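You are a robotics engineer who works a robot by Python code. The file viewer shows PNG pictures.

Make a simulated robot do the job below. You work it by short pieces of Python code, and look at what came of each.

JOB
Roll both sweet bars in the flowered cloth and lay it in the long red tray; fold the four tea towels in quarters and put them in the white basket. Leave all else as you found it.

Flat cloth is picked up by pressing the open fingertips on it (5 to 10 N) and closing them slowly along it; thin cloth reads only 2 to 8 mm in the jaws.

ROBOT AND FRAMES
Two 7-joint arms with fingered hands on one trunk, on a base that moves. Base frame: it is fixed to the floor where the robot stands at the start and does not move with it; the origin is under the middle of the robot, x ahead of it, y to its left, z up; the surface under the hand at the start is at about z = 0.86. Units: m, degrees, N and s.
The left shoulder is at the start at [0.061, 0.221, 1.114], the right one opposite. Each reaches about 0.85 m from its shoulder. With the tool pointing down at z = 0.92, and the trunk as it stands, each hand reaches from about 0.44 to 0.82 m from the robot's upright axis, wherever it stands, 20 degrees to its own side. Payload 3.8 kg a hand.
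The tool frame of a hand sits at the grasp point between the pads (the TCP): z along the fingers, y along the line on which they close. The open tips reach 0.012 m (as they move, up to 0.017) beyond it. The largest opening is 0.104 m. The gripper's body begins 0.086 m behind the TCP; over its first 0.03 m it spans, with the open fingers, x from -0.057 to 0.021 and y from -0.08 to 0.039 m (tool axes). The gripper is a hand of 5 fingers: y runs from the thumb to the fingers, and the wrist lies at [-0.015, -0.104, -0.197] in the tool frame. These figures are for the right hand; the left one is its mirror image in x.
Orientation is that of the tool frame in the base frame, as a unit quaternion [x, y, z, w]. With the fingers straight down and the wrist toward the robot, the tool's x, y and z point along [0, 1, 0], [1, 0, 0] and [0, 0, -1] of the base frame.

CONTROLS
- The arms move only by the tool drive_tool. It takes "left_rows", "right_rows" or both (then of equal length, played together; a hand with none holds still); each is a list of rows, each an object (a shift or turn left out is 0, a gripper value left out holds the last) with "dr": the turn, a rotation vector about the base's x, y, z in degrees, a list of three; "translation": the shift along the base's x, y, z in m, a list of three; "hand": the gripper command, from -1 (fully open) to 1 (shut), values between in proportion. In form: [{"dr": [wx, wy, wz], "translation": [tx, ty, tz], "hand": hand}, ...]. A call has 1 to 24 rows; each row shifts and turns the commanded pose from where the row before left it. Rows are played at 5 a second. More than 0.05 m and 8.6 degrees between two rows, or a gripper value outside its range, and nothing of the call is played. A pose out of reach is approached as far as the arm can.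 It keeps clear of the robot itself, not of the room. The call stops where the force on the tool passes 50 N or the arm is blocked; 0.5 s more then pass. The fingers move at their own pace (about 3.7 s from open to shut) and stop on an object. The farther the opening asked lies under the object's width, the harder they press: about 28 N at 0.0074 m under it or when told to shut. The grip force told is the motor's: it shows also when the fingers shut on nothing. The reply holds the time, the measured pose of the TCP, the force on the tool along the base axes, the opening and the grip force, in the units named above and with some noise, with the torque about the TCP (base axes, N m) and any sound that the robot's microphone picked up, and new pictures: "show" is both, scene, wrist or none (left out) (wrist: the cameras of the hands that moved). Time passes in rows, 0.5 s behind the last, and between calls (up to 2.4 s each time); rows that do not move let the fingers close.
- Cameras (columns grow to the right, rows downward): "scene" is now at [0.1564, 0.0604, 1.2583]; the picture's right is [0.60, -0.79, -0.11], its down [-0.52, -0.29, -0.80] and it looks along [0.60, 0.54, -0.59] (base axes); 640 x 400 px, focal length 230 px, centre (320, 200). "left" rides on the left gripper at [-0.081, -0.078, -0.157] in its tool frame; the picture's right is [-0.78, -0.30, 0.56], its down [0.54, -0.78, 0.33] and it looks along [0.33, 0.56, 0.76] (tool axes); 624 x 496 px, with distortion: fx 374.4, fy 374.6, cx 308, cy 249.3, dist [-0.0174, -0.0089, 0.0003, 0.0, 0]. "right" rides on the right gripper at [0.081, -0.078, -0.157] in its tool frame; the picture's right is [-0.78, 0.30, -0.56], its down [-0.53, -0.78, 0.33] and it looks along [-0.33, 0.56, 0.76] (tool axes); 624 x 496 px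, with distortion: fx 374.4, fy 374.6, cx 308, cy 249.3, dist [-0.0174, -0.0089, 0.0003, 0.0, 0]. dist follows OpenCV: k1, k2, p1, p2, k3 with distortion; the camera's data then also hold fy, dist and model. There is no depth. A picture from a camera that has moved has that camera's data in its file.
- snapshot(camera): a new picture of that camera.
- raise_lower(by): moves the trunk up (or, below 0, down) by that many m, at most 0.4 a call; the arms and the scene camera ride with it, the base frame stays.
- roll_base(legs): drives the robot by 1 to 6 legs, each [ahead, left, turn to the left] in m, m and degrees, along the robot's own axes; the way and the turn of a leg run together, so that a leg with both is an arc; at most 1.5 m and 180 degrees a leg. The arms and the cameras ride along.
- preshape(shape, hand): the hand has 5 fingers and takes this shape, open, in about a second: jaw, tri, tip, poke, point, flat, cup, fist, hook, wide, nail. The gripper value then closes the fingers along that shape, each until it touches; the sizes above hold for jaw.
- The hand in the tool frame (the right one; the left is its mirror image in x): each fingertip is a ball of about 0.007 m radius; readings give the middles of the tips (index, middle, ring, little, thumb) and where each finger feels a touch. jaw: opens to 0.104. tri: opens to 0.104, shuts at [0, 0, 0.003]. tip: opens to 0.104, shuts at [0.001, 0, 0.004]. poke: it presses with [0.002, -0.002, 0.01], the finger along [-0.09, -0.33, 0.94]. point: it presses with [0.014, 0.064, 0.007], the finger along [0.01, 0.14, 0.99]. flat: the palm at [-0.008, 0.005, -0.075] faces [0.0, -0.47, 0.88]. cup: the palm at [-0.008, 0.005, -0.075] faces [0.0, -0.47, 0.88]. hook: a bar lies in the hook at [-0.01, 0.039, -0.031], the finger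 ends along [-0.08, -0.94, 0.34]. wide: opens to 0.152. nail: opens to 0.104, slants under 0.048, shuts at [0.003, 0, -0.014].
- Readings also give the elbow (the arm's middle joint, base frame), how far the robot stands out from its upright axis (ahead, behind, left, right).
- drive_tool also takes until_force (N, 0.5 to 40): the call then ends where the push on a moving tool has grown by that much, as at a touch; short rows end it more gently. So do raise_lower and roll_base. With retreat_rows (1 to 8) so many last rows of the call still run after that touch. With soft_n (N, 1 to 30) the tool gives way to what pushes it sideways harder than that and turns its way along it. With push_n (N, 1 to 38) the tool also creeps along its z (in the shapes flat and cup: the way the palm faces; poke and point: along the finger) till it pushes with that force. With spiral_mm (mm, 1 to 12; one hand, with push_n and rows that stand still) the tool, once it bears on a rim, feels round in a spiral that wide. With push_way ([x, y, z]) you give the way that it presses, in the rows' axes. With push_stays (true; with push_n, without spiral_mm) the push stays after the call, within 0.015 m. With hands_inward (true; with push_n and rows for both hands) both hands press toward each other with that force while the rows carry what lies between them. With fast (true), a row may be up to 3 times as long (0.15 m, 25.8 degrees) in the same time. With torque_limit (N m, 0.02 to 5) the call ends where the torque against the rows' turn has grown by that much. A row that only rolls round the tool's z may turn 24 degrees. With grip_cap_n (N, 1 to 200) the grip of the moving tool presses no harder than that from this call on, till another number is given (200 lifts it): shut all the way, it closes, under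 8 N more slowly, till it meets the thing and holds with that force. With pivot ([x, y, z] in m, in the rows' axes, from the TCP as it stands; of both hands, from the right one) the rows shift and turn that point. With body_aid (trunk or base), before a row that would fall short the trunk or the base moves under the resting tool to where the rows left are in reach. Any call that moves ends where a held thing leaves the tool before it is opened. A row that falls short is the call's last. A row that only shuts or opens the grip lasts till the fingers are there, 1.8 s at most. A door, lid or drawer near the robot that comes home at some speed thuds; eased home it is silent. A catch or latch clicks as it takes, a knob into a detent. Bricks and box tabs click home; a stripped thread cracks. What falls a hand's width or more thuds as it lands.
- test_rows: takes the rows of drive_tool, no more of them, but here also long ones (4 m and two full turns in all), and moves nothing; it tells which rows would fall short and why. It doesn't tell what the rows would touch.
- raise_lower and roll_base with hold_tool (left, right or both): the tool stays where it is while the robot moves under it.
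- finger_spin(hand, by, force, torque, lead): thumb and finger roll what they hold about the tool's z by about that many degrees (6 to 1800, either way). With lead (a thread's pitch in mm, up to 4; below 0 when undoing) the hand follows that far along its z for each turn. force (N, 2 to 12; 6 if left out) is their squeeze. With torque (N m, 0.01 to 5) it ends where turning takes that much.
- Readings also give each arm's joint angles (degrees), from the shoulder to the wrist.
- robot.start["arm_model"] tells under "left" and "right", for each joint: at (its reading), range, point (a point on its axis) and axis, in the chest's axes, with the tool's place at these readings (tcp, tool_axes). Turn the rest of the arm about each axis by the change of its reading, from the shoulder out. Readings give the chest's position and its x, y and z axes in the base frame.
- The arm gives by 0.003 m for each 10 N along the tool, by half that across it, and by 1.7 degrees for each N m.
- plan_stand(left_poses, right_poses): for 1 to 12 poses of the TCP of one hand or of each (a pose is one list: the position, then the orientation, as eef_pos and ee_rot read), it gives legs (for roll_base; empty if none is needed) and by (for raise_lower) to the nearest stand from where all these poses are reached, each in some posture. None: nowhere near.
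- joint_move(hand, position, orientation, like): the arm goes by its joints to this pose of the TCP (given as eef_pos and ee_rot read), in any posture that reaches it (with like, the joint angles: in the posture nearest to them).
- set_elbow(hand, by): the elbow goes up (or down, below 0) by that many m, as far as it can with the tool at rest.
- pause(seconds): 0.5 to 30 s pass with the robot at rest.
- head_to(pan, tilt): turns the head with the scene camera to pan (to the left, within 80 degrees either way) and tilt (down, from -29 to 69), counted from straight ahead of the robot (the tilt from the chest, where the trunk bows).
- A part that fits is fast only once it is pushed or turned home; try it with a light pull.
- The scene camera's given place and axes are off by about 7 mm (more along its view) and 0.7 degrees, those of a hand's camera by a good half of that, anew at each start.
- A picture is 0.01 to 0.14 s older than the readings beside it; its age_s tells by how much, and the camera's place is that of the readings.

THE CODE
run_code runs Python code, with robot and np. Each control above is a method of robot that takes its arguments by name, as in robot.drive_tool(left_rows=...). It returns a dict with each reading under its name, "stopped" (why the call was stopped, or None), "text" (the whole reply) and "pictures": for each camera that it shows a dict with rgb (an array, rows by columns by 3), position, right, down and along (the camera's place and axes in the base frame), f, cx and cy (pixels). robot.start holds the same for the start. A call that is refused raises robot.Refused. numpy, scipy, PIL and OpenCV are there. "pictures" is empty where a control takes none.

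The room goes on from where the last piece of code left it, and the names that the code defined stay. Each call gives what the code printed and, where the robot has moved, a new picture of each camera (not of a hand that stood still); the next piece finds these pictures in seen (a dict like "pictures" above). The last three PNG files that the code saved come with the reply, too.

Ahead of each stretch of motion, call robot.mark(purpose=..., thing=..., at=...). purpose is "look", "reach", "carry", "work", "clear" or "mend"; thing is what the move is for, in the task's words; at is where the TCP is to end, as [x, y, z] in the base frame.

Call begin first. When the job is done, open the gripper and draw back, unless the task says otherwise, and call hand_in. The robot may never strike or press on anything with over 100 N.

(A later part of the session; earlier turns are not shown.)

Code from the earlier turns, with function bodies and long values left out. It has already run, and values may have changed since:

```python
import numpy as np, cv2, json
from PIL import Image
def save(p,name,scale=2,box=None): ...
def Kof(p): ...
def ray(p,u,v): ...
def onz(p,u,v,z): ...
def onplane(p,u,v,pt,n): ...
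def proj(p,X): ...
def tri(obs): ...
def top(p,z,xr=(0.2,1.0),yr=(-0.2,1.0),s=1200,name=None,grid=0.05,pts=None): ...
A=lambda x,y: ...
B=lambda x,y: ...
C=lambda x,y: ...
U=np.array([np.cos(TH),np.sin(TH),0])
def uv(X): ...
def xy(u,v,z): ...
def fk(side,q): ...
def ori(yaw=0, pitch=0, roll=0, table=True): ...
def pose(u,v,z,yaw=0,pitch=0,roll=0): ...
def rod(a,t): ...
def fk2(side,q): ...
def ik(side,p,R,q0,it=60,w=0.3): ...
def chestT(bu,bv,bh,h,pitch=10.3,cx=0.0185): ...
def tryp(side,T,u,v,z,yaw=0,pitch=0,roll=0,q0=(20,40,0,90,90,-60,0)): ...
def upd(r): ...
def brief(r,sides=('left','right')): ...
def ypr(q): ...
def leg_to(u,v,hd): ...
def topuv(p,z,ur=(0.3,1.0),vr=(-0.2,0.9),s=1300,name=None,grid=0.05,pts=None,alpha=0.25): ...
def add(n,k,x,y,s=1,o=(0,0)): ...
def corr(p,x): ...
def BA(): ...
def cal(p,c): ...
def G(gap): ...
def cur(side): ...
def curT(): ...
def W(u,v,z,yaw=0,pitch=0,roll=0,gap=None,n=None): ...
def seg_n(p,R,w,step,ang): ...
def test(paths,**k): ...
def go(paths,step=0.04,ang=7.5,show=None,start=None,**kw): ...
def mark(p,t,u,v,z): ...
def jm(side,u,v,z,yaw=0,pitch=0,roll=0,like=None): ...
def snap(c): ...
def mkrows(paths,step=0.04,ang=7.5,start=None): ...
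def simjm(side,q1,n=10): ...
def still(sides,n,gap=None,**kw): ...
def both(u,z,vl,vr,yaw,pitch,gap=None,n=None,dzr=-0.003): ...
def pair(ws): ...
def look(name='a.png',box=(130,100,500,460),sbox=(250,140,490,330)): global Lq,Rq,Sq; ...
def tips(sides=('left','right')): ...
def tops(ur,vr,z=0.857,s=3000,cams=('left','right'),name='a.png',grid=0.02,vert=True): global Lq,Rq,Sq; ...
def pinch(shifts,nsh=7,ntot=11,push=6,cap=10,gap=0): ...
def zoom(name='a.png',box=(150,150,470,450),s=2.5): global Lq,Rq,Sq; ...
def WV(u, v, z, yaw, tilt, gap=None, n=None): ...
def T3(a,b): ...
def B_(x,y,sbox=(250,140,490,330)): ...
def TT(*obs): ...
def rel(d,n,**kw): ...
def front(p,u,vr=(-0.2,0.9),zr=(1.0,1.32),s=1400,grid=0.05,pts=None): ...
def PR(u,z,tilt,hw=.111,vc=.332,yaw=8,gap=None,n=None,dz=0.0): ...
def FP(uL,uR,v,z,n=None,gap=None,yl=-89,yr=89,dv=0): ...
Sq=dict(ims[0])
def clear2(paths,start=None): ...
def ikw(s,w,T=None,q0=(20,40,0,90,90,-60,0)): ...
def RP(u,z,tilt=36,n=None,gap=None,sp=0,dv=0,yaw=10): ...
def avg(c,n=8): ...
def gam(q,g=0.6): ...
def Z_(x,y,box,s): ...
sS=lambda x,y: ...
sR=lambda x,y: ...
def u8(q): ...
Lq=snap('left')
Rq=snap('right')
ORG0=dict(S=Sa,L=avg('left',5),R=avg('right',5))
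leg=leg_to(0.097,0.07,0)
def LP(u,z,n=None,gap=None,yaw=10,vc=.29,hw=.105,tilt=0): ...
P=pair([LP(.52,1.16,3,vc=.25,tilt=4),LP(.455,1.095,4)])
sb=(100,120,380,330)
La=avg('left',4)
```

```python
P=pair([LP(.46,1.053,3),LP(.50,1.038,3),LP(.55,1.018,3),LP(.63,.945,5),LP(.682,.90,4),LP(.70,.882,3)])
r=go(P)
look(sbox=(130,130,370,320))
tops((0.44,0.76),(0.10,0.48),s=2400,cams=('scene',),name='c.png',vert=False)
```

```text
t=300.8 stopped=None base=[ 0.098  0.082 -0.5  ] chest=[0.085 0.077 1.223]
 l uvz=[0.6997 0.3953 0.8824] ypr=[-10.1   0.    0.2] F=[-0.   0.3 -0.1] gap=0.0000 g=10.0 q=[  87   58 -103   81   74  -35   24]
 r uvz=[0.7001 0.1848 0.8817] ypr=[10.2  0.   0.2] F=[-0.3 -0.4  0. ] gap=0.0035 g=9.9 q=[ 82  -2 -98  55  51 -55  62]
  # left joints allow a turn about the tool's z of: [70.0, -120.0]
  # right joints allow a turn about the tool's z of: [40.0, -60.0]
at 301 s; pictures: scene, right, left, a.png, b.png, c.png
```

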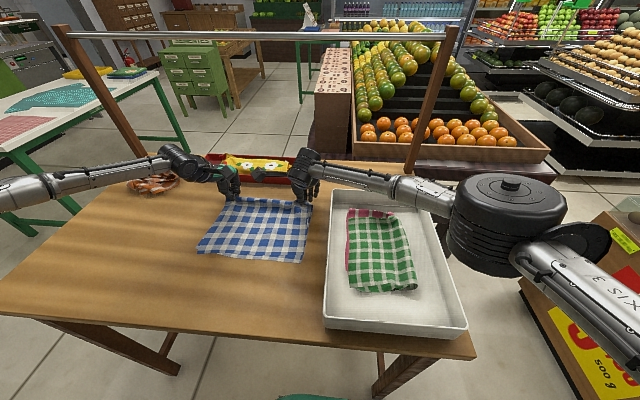

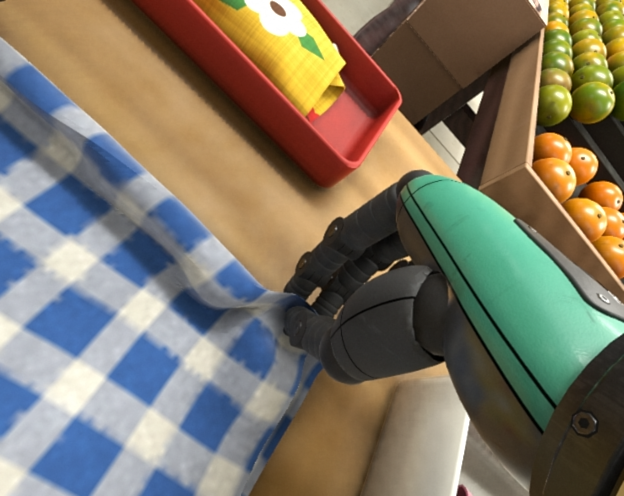

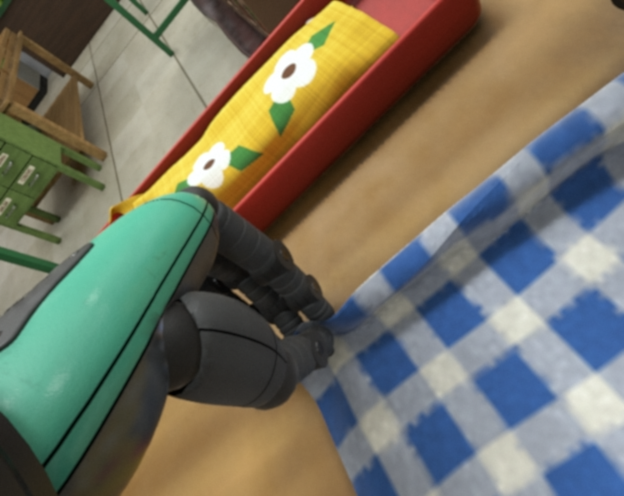

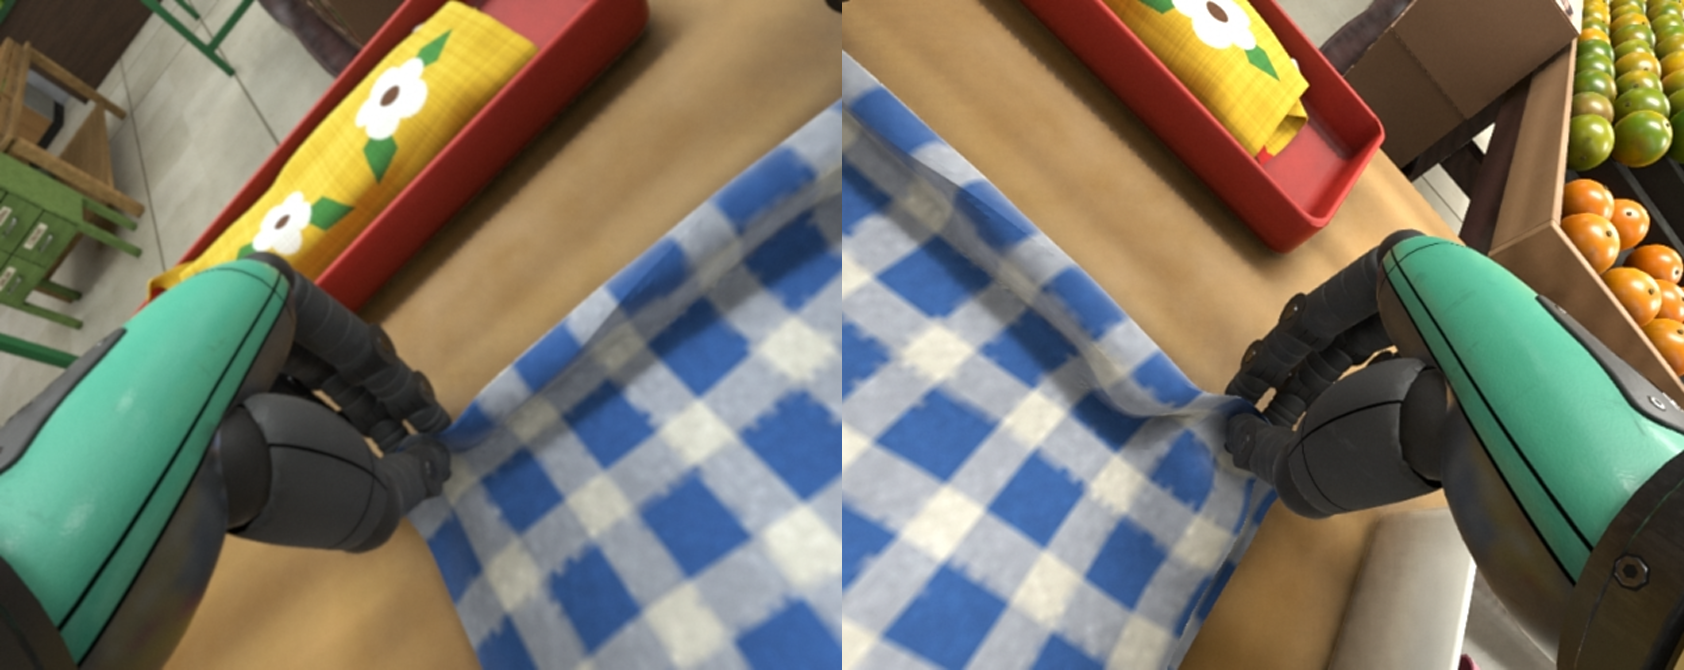

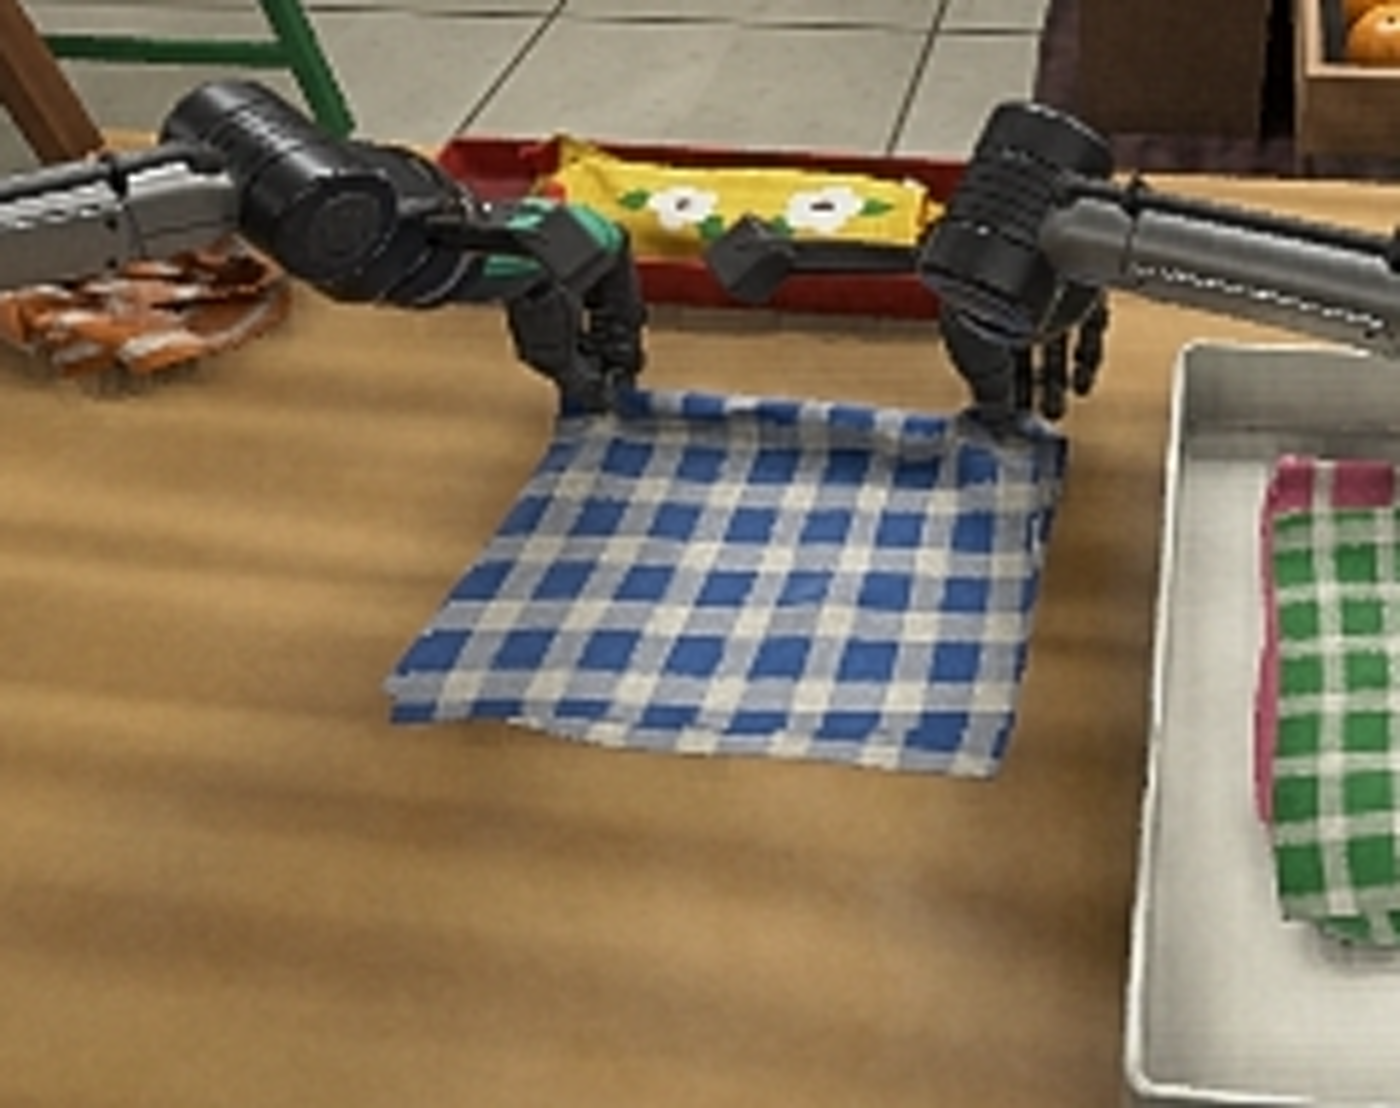

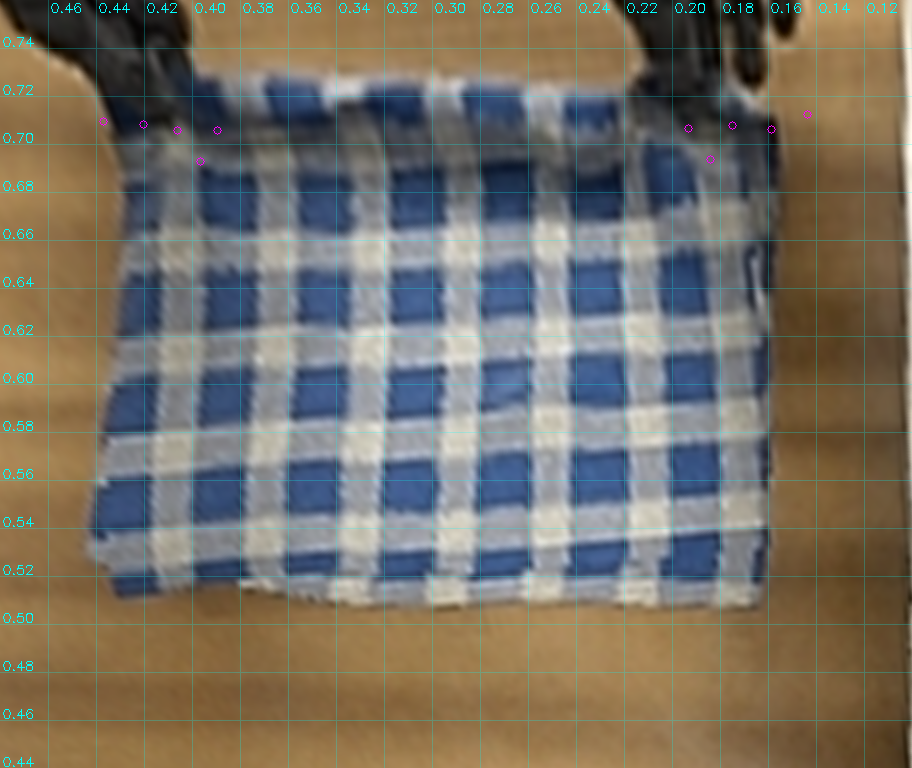

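```python
P={'left':[W(.708,.395,.880,-10,gap=.024,n=4),W(.718,.395,.915,-12,n=3),W(.686,.298,.908,-88,gap=.056)],
   'right':[W(.708,.185,.880,10,gap=.024,n=4),W(.716,.185,.918,12,n=3),W(.534,.298,.908,88,gap=.056)]}
clear2(P)
mark('reach','blue tea towel',.686,.298,.871)
r=go(P)
look(sbox=(130,130,370,320))
tops((0.44,0.76),(0.10,0.48),s=1400,cams=('left','right','scene'),name='c.png',vert=False)
```

```text
clearance [0.026 0.026 0.026 0.026 0.028 0.03  0.032 0.038 0.046 0.058 0.07  0.054 0.042 0.038 0.04  0.049 0.05  0.049]
t=305.0 stopped=None base=[ 0.098  0.082 -0.5  ] chest=[0.086 0.077 1.223]
 l uvz=[0.6865 0.297  0.9086] ypr=[-88.2   0.3  -0.3] F=[-0.2  0.6 -0.2] gap=0.0547 g=0.0 q=[ 81  35 -85  47 122 -74 -85]
 r uvz=[0.5337 0.297  0.9085] ypr=[88.3 -0.2  0.1] F=[-0.  -0.2  0.4] gap=0.0538 g=0.0 q=[ 76  -3 -86  66  87 -53 -25]
  # left joints allow a turn about the tool's z of: [10.0, -110.0]
  # right joints allow a turn about the tool's z of: [100.0, -30.0]
at 305 s; pictures: scene, right, left, a.png, b.png, c.png
```

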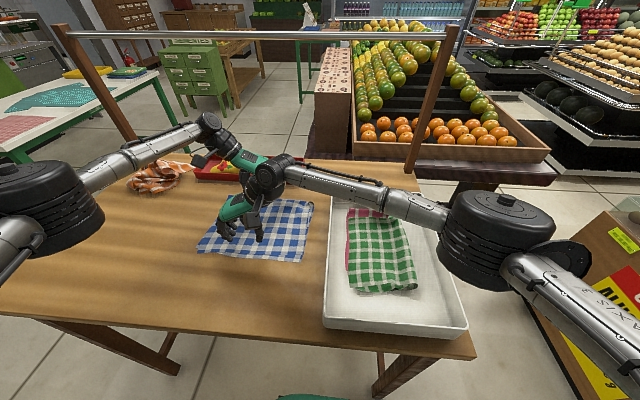

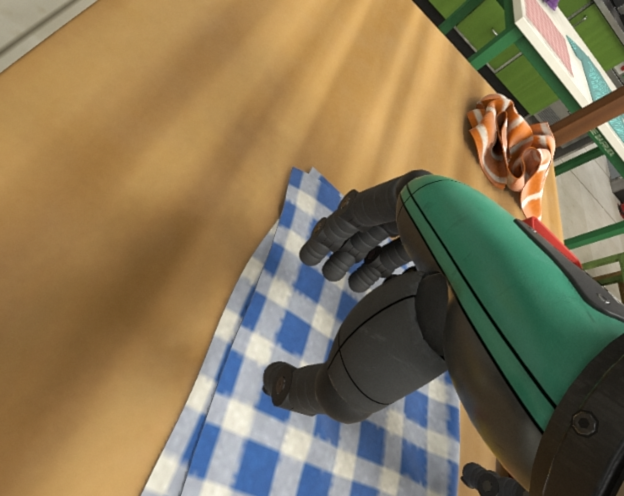

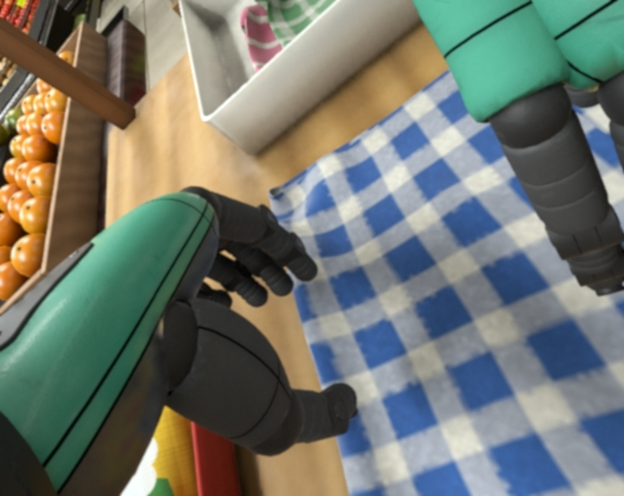

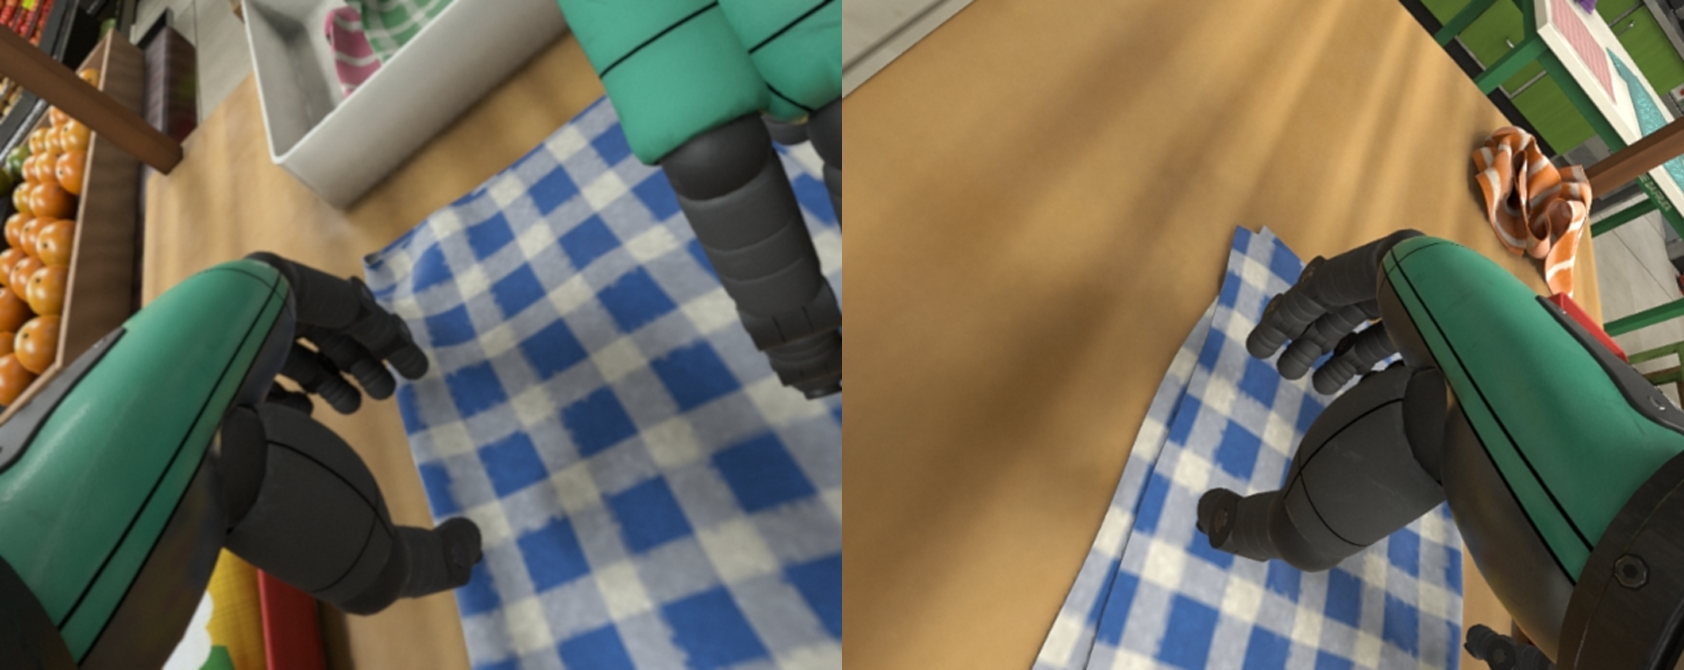

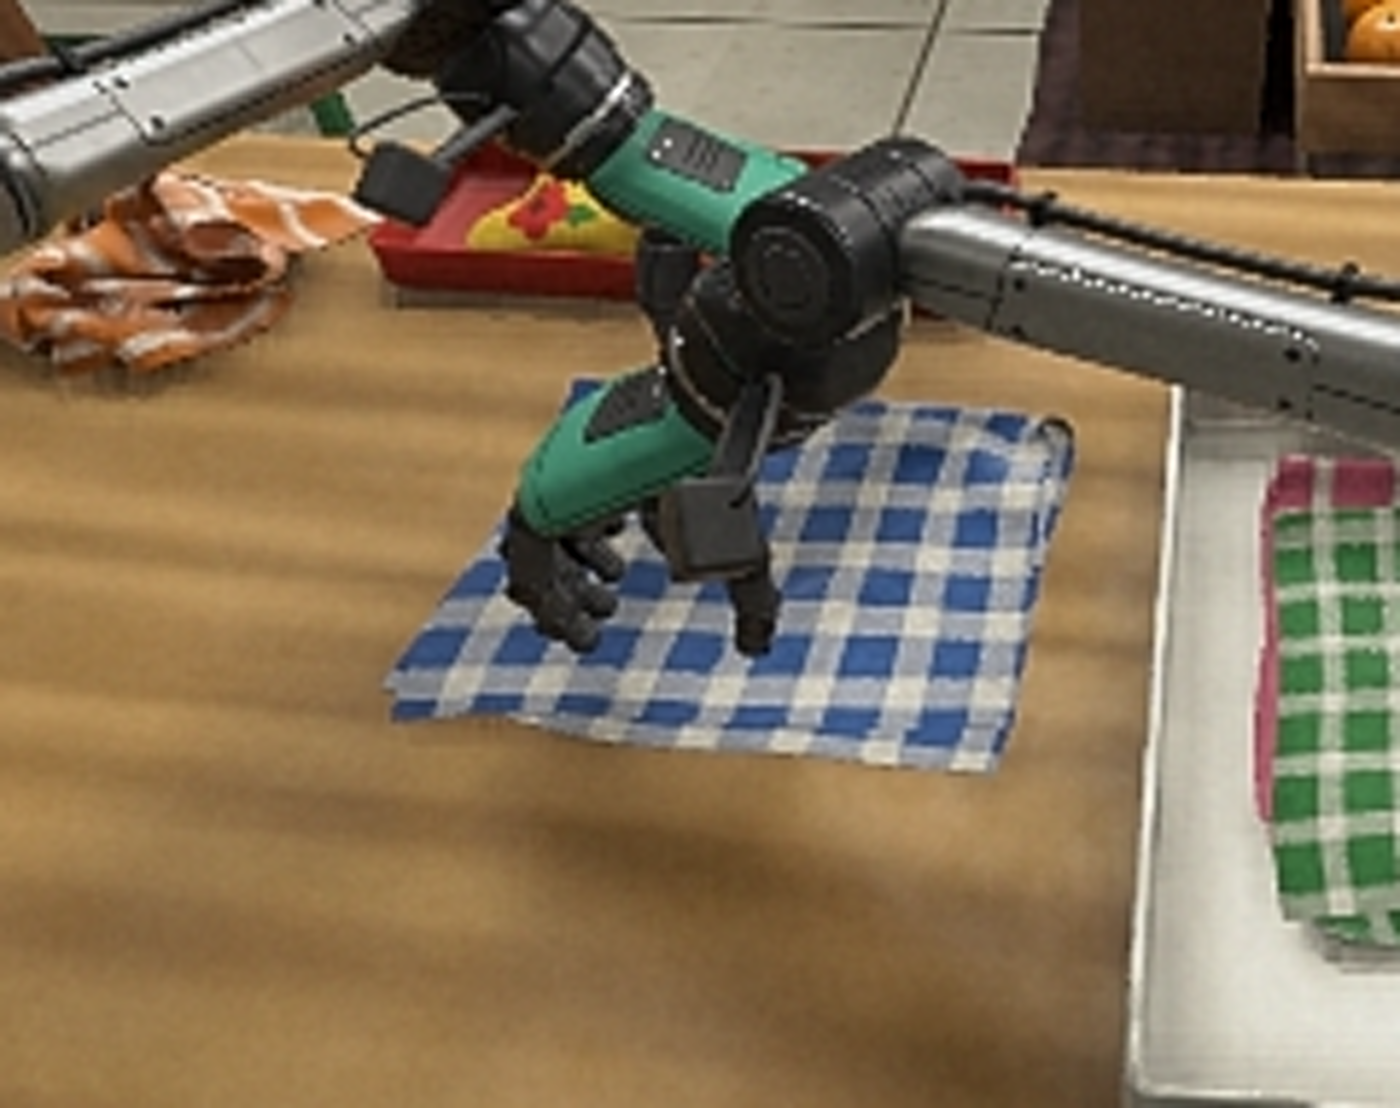

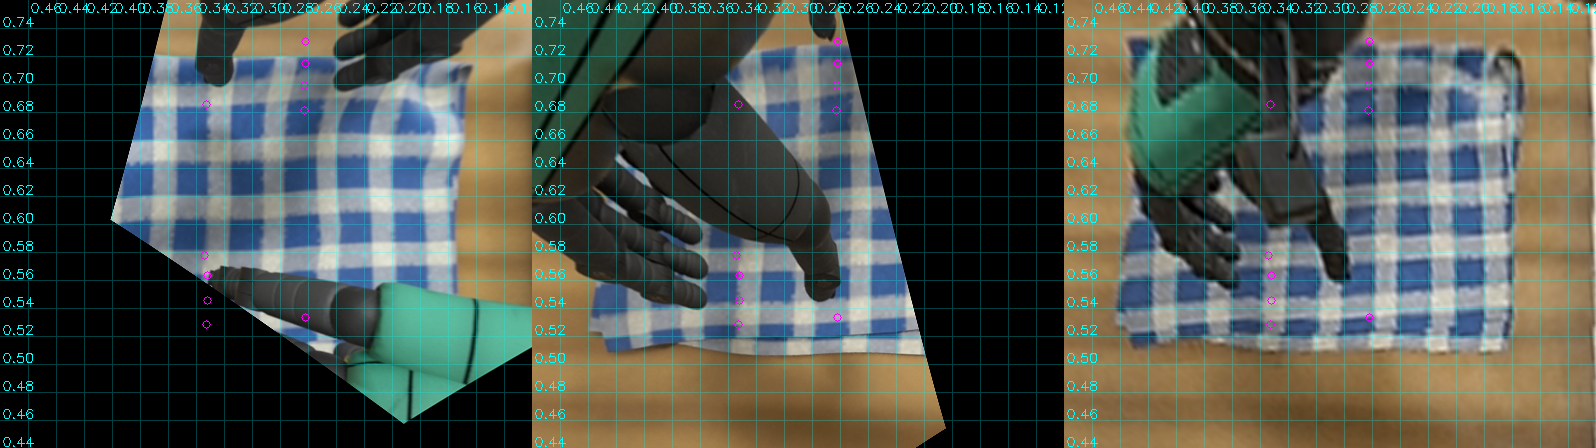

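```python
r=go({'left':[W(.686,.299,.873,-89,n=4)],'right':[W(.531,.299,.871,89,n=4)]})
r=still(('left','right'),3,push_n=6)
mark('work','blue tea towel',.68,.299,1.0)
r=pinch({'left':(0,0),'right':(0,0)},nsh=7,ntot=12)
r=go(pair([FP(.686,.531,.299,.886,4),FP(.686,.53,.299,.95,6),FP(.675,.519,.295,1.0,5)]))
look(sbox=(150,130,350,290))
```

```text
t=306.4 stopped=None base=[ 0.098  0.082 -0.5  ] chest=[0.086 0.077 1.223]
 l uvz=[0.6864 0.2996 0.873 ] ypr=[-88.6  -0.2   0.3] F=[-0.1  0.2 -0.1] gap=0.0547 g=0.2 q=[ 77  33 -84  42 121 -73 -89]
 r uvz=[0.5312 0.2989 0.8708] ypr=[88.7 -0.3 -0.3] F=[-0.1 -0.3  0.1] gap=0.0538 g=0.0 q=[ 72  -4 -88  63  85 -50 -28]
  # left joints allow a turn about the tool's z of: [10.0, -50.0]
  # right joints allow a turn about the tool's z of: [100.0, -30.0]
t=307.6 stopped=None base=[ 0.098  0.082 -0.5  ] chest=[0.085 0.077 1.223]
 l uvz=[0.686  0.2996 0.8699] ypr=[-88.5   0.    0.3] F=[0.9 0.7 4.2] gap=0.0547 g=0.1 q=[ 77  32 -84  41 121 -73 -90]
 r uvz=[0.5311 0.2994 0.8683] ypr=[88.7 -0.  -0.5] F=[ 0.3 -0.9  6.2] gap=0.0552 g=0.0 q=[ 72  -4 -88  63  85 -50 -28]
  # left_mean force: [-0.12, 0.59, 2.58]
  # right_mean force: [0.34, -0.44, 3.33]
  # left joints allow a turn about the tool's z of: [10.0, -50.0]
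  # right joints allow a turn about the tool's z of: [100.0, -30.0]
t=312.6 stopped=None base=[ 0.098  0.082 -0.5  ] chest=[0.085 0.077 1.223]
 l uvz=[0.6857 0.2993 0.8707] ypr=[-88.6  -0.1   0.2] F=[-2.   0.2  5.9] gap=0.0000 g=10.2 q=[ 77  32 -84  42 121 -73 -89]
 r uvz=[0.5311 0.2993 0.8706] ypr=[88.7  0.1 -0.5] F=[ 1.2 -0.2  6. ] gap=0.0000 g=10.4 q=[ 72  -4 -88  63  85 -50 -28]
  # left_mean force: [-1.94, -0.1, 5.97]
  # right_mean force: [1.08, 0.02, 5.91]
  # left joints allow a turn about the tool's z of: [10.0, -50.0]
  # right joints allow a turn about the tool's z of: [100.0, -30.0]
[[-0.0069, 0.0049, 0.0035], [0.0123, 0.0037, 0.0047], [0.0287, -0.0016, 0.001], [0.0426, 0.0008, -0.0114], [-0.0012, -0.0109, 0.0045]]
[[0.0072, 0.0039, 0.0037], [-0.0111, 0.0022, 0.0049], [-0.0275, -0.0001, 0.0015], [-0.0437, 0.0018, -0.0116], [-0.0007, -0.0122, 0.0043]]
t=316.2 stopped=None base=[ 0.098  0.082 -0.5  ] chest=[0.086 0.077 1.224]
 l uvz=[0.6754 0.2958 0.997 ] ypr=[-89.1  -0.2  -0.1] F=[-0.4  0.3 -0.4] gap=0.0000 g=10.0 q=[ 88  41 -83  58 120 -80 -76]
 r uvz=[0.519  0.295  0.9956] ypr=[88.8  0.   0.2] F=[ 0.6 -0.4 -0.2] gap=0.0000 g=10.4 q=[ 84   0 -83  75  89 -59 -18]
  # left joints allow a turn about the tool's z of: [30.0, -110.0]
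  # right joints allow a turn about the tool's z of: [110.0, -50.0]
at 317 s; pictures: scene, right, left, a.png, b.png
```

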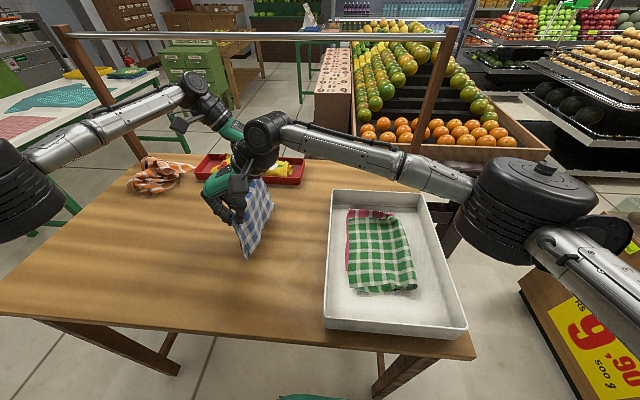

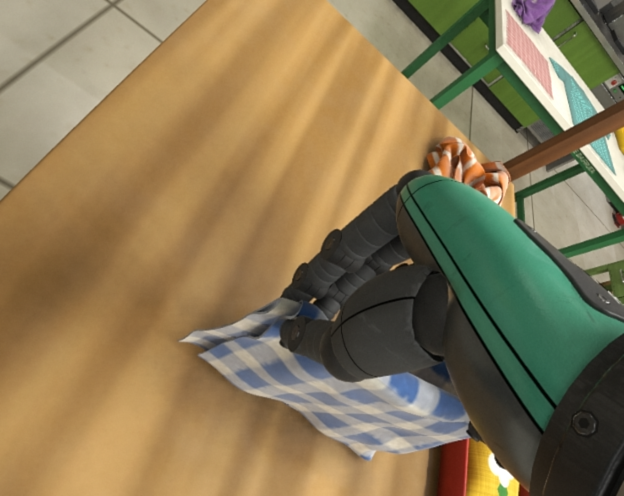

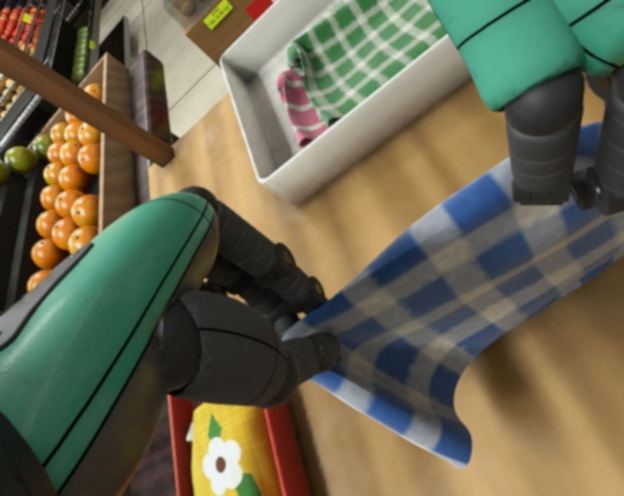

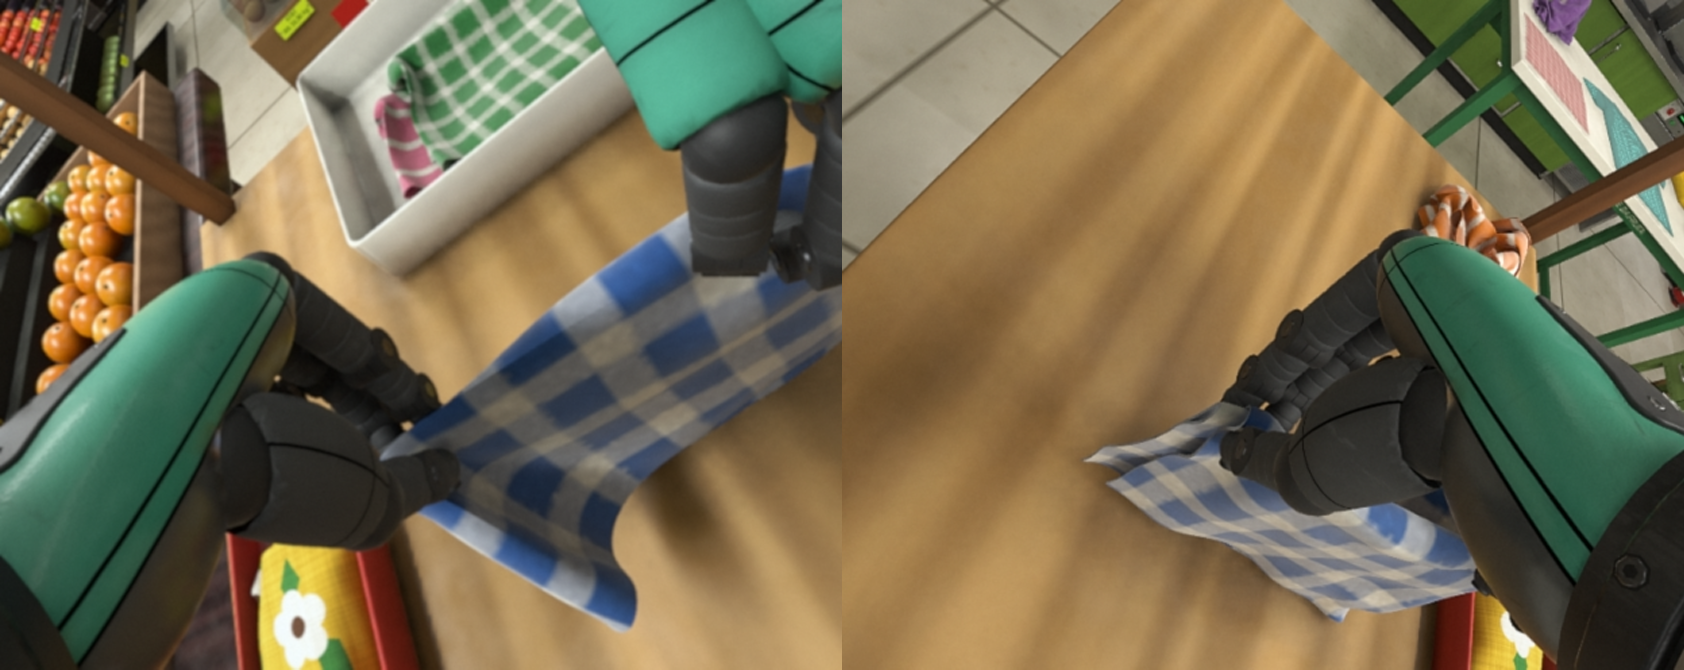

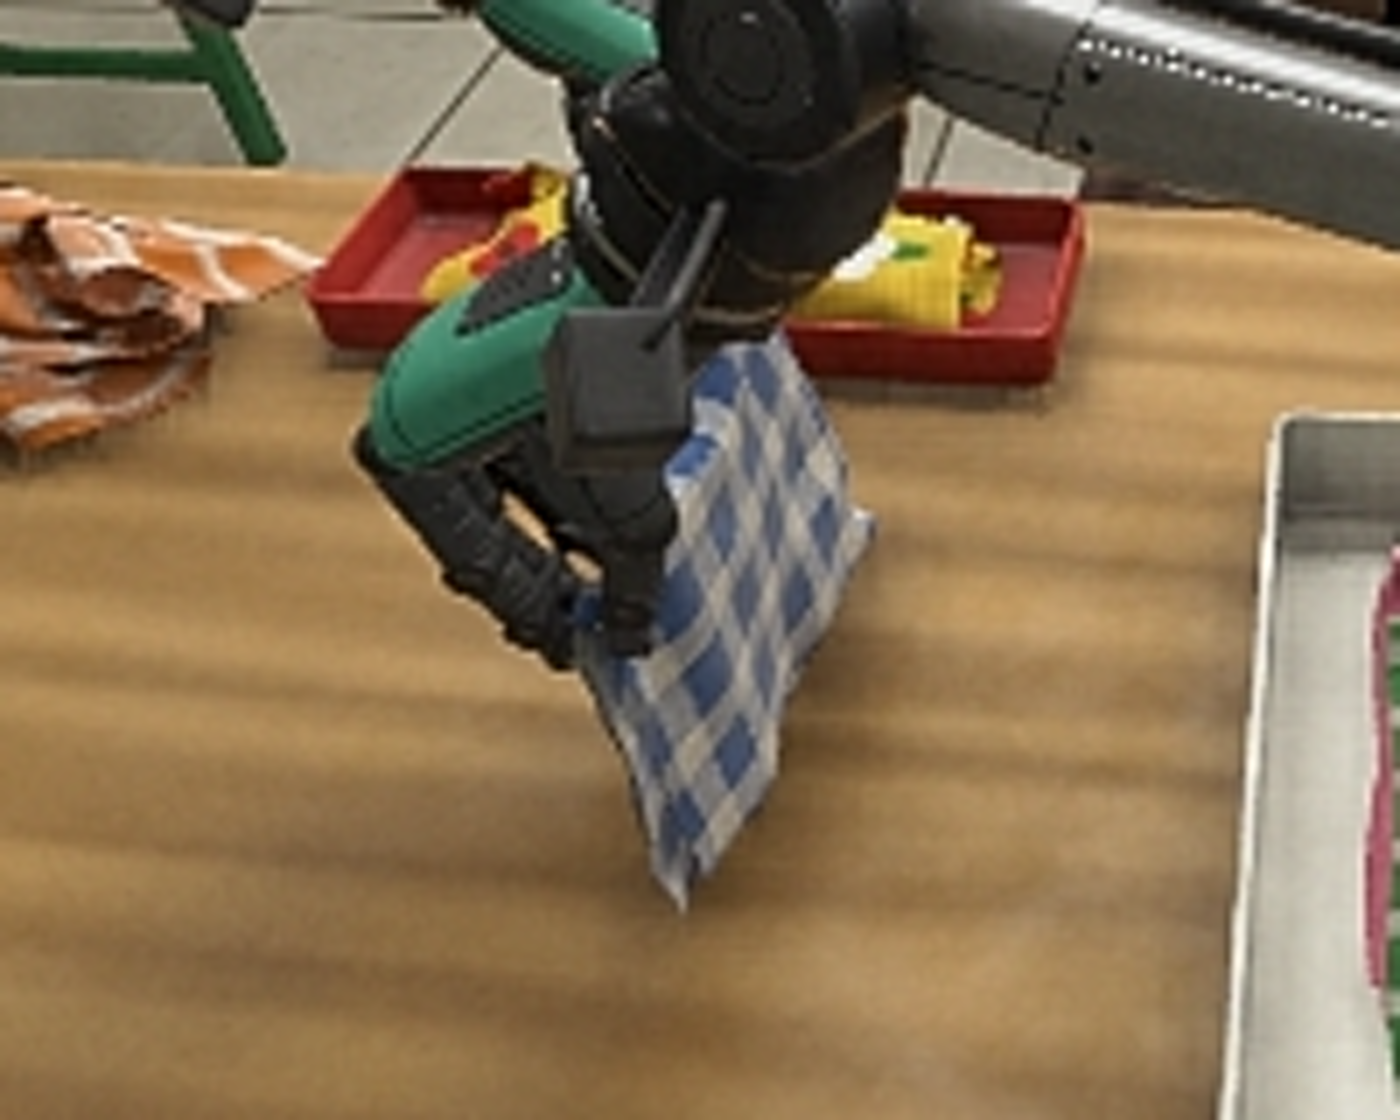

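```python
mark('carry','blue tea towel',.586,-.068,.912)
P=pair([FP(.62,.464,.20,.985,4),FP(.59,.434,.12,.978,4),FP(.586,.43,.05,.974,3),FP(.586,.43,.02,.968,2),FP(.586,.43,-.01,.955,2),FP(.586,.43,-.045,.928,3),FP(.586,.43,-.068,.913,3)])
r=test(P)
r=go(P)
look(sbox=(290,170,480,330))
```

```text
21 rows: every row is in reach
left fingertips at the last pose, as now bent (base frame): [[0.583, 0.043, 0.907], [0.601, 0.05, 0.907], [0.615, 0.058, 0.911], [0.629, 0.059, 0.924], [0.585, 0.061, 0.908]]
right fingertips at the last pose, as now bent (base frame): [[0.427, 0.022, 0.909], [0.445, 0.026, 0.908], [0.462, 0.025, 0.912], [0.477, 0.03, 0.925], [0.438, 0.009, 0.909]]
t=321.5 stopped=None base=[ 0.098  0.082 -0.5  ] chest=[0.086 0.077 1.224]
 l uvz=[ 0.5859 -0.0681  0.9131] ypr=[-89.1   0.1   0.2] F=[-0.1  0.2  0.2] gap=0.0000 g=10.4 q=[ 83   8 -93  67 103 -50 -38]
 r uvz=[ 0.4294 -0.0685  0.9132] ypr=[89.3 -0.1  0.1] F=[ 0.2  0.1 -0.2] gap=0.0000 g=10.3 q=[ 70  72 -84 125 100 -52 -47]
  # left joints allow a turn about the tool's z of: [40.0, -110.0]
  # right joints allow a turn about the tool's z of: [50.0, -170.0]
at 322 s; pictures: scene, right, left, a.png, b.png
```

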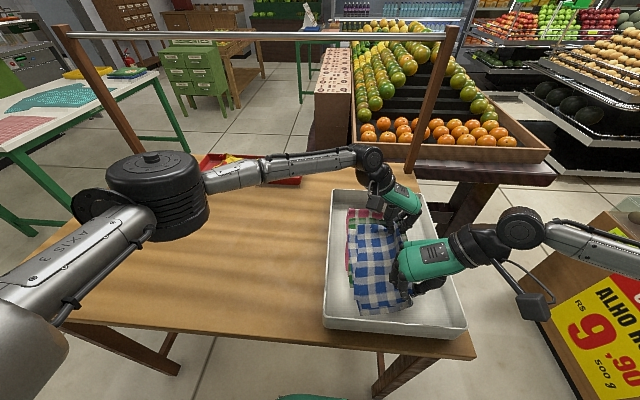

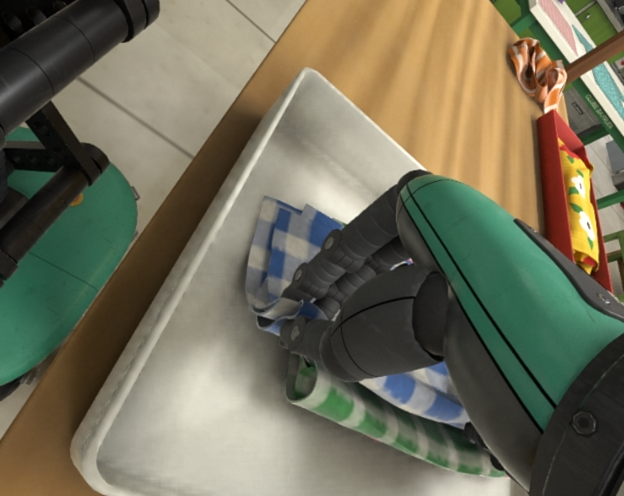

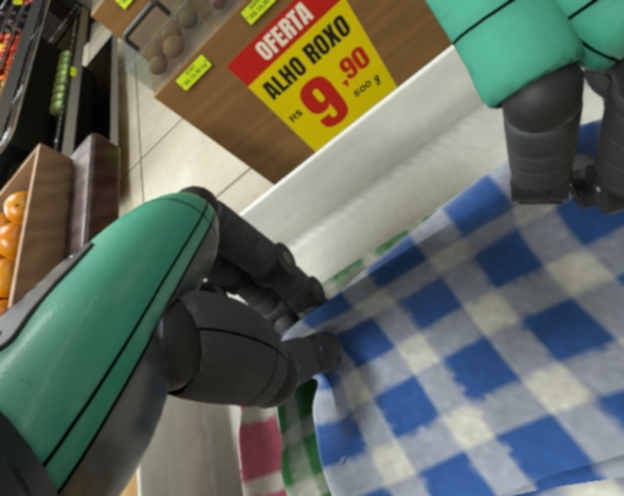

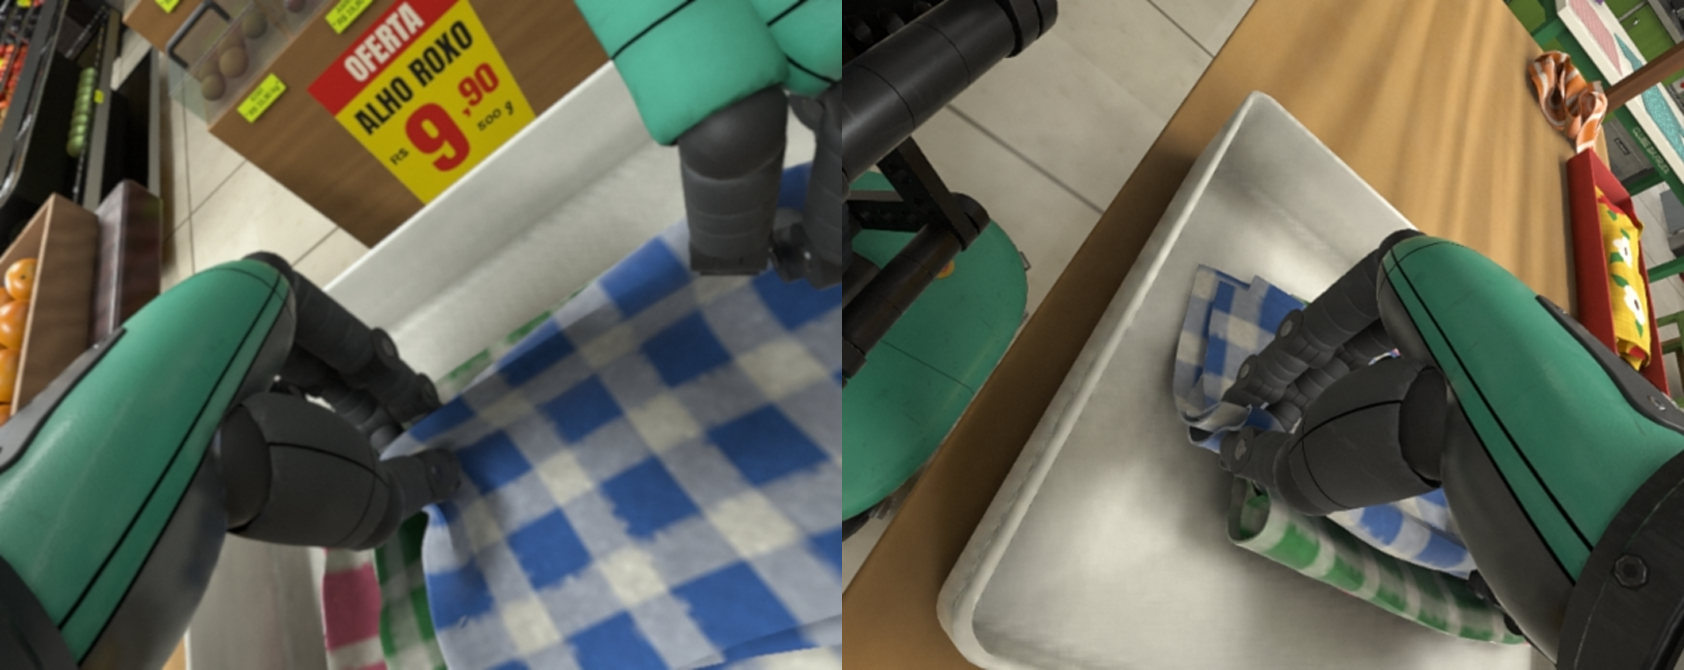

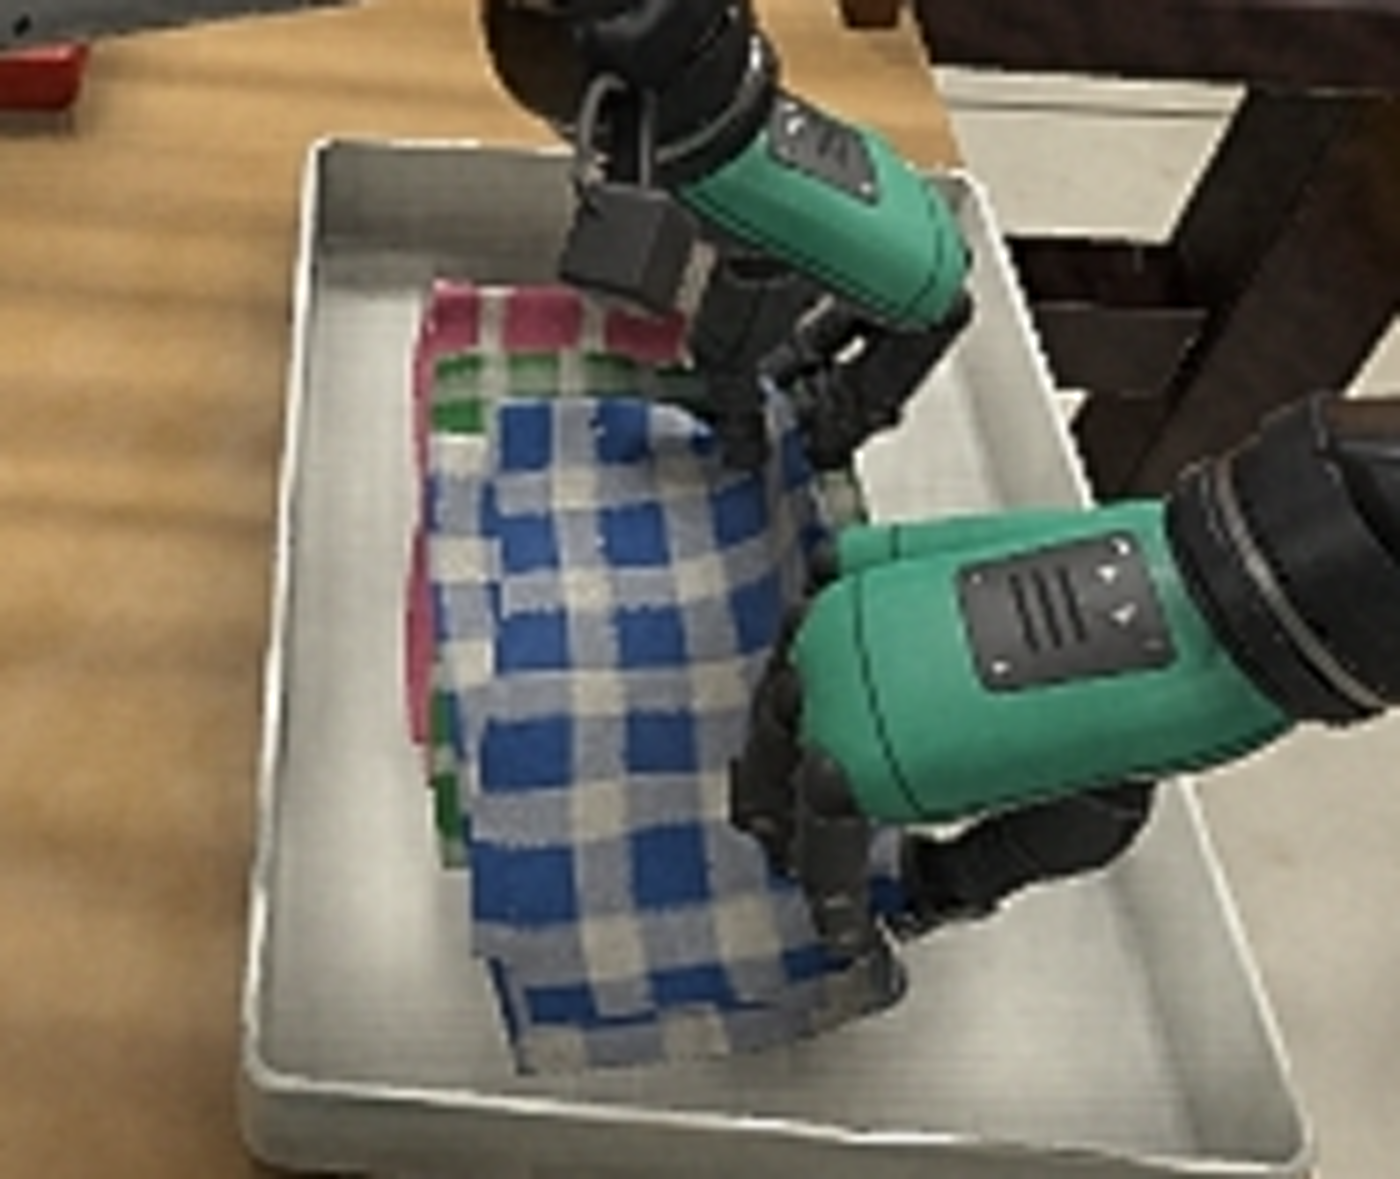

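```python
ims=[topuv(u8(ORG0[c]),0.86,(0.68,0.96),(0.54,0.87),1700,grid=0.02) for c in 'LRS']
Image.fromarray(np.hstack(ims)).save('a.png')
save(u8(ORG0['L']),'b.png',6,(460,330,624,496))
save(u8(ORG0['R']),'c.png',7,(0,300,140,470))
```

```text
at 322 s; pictures: a.png, b.png, c.png
```

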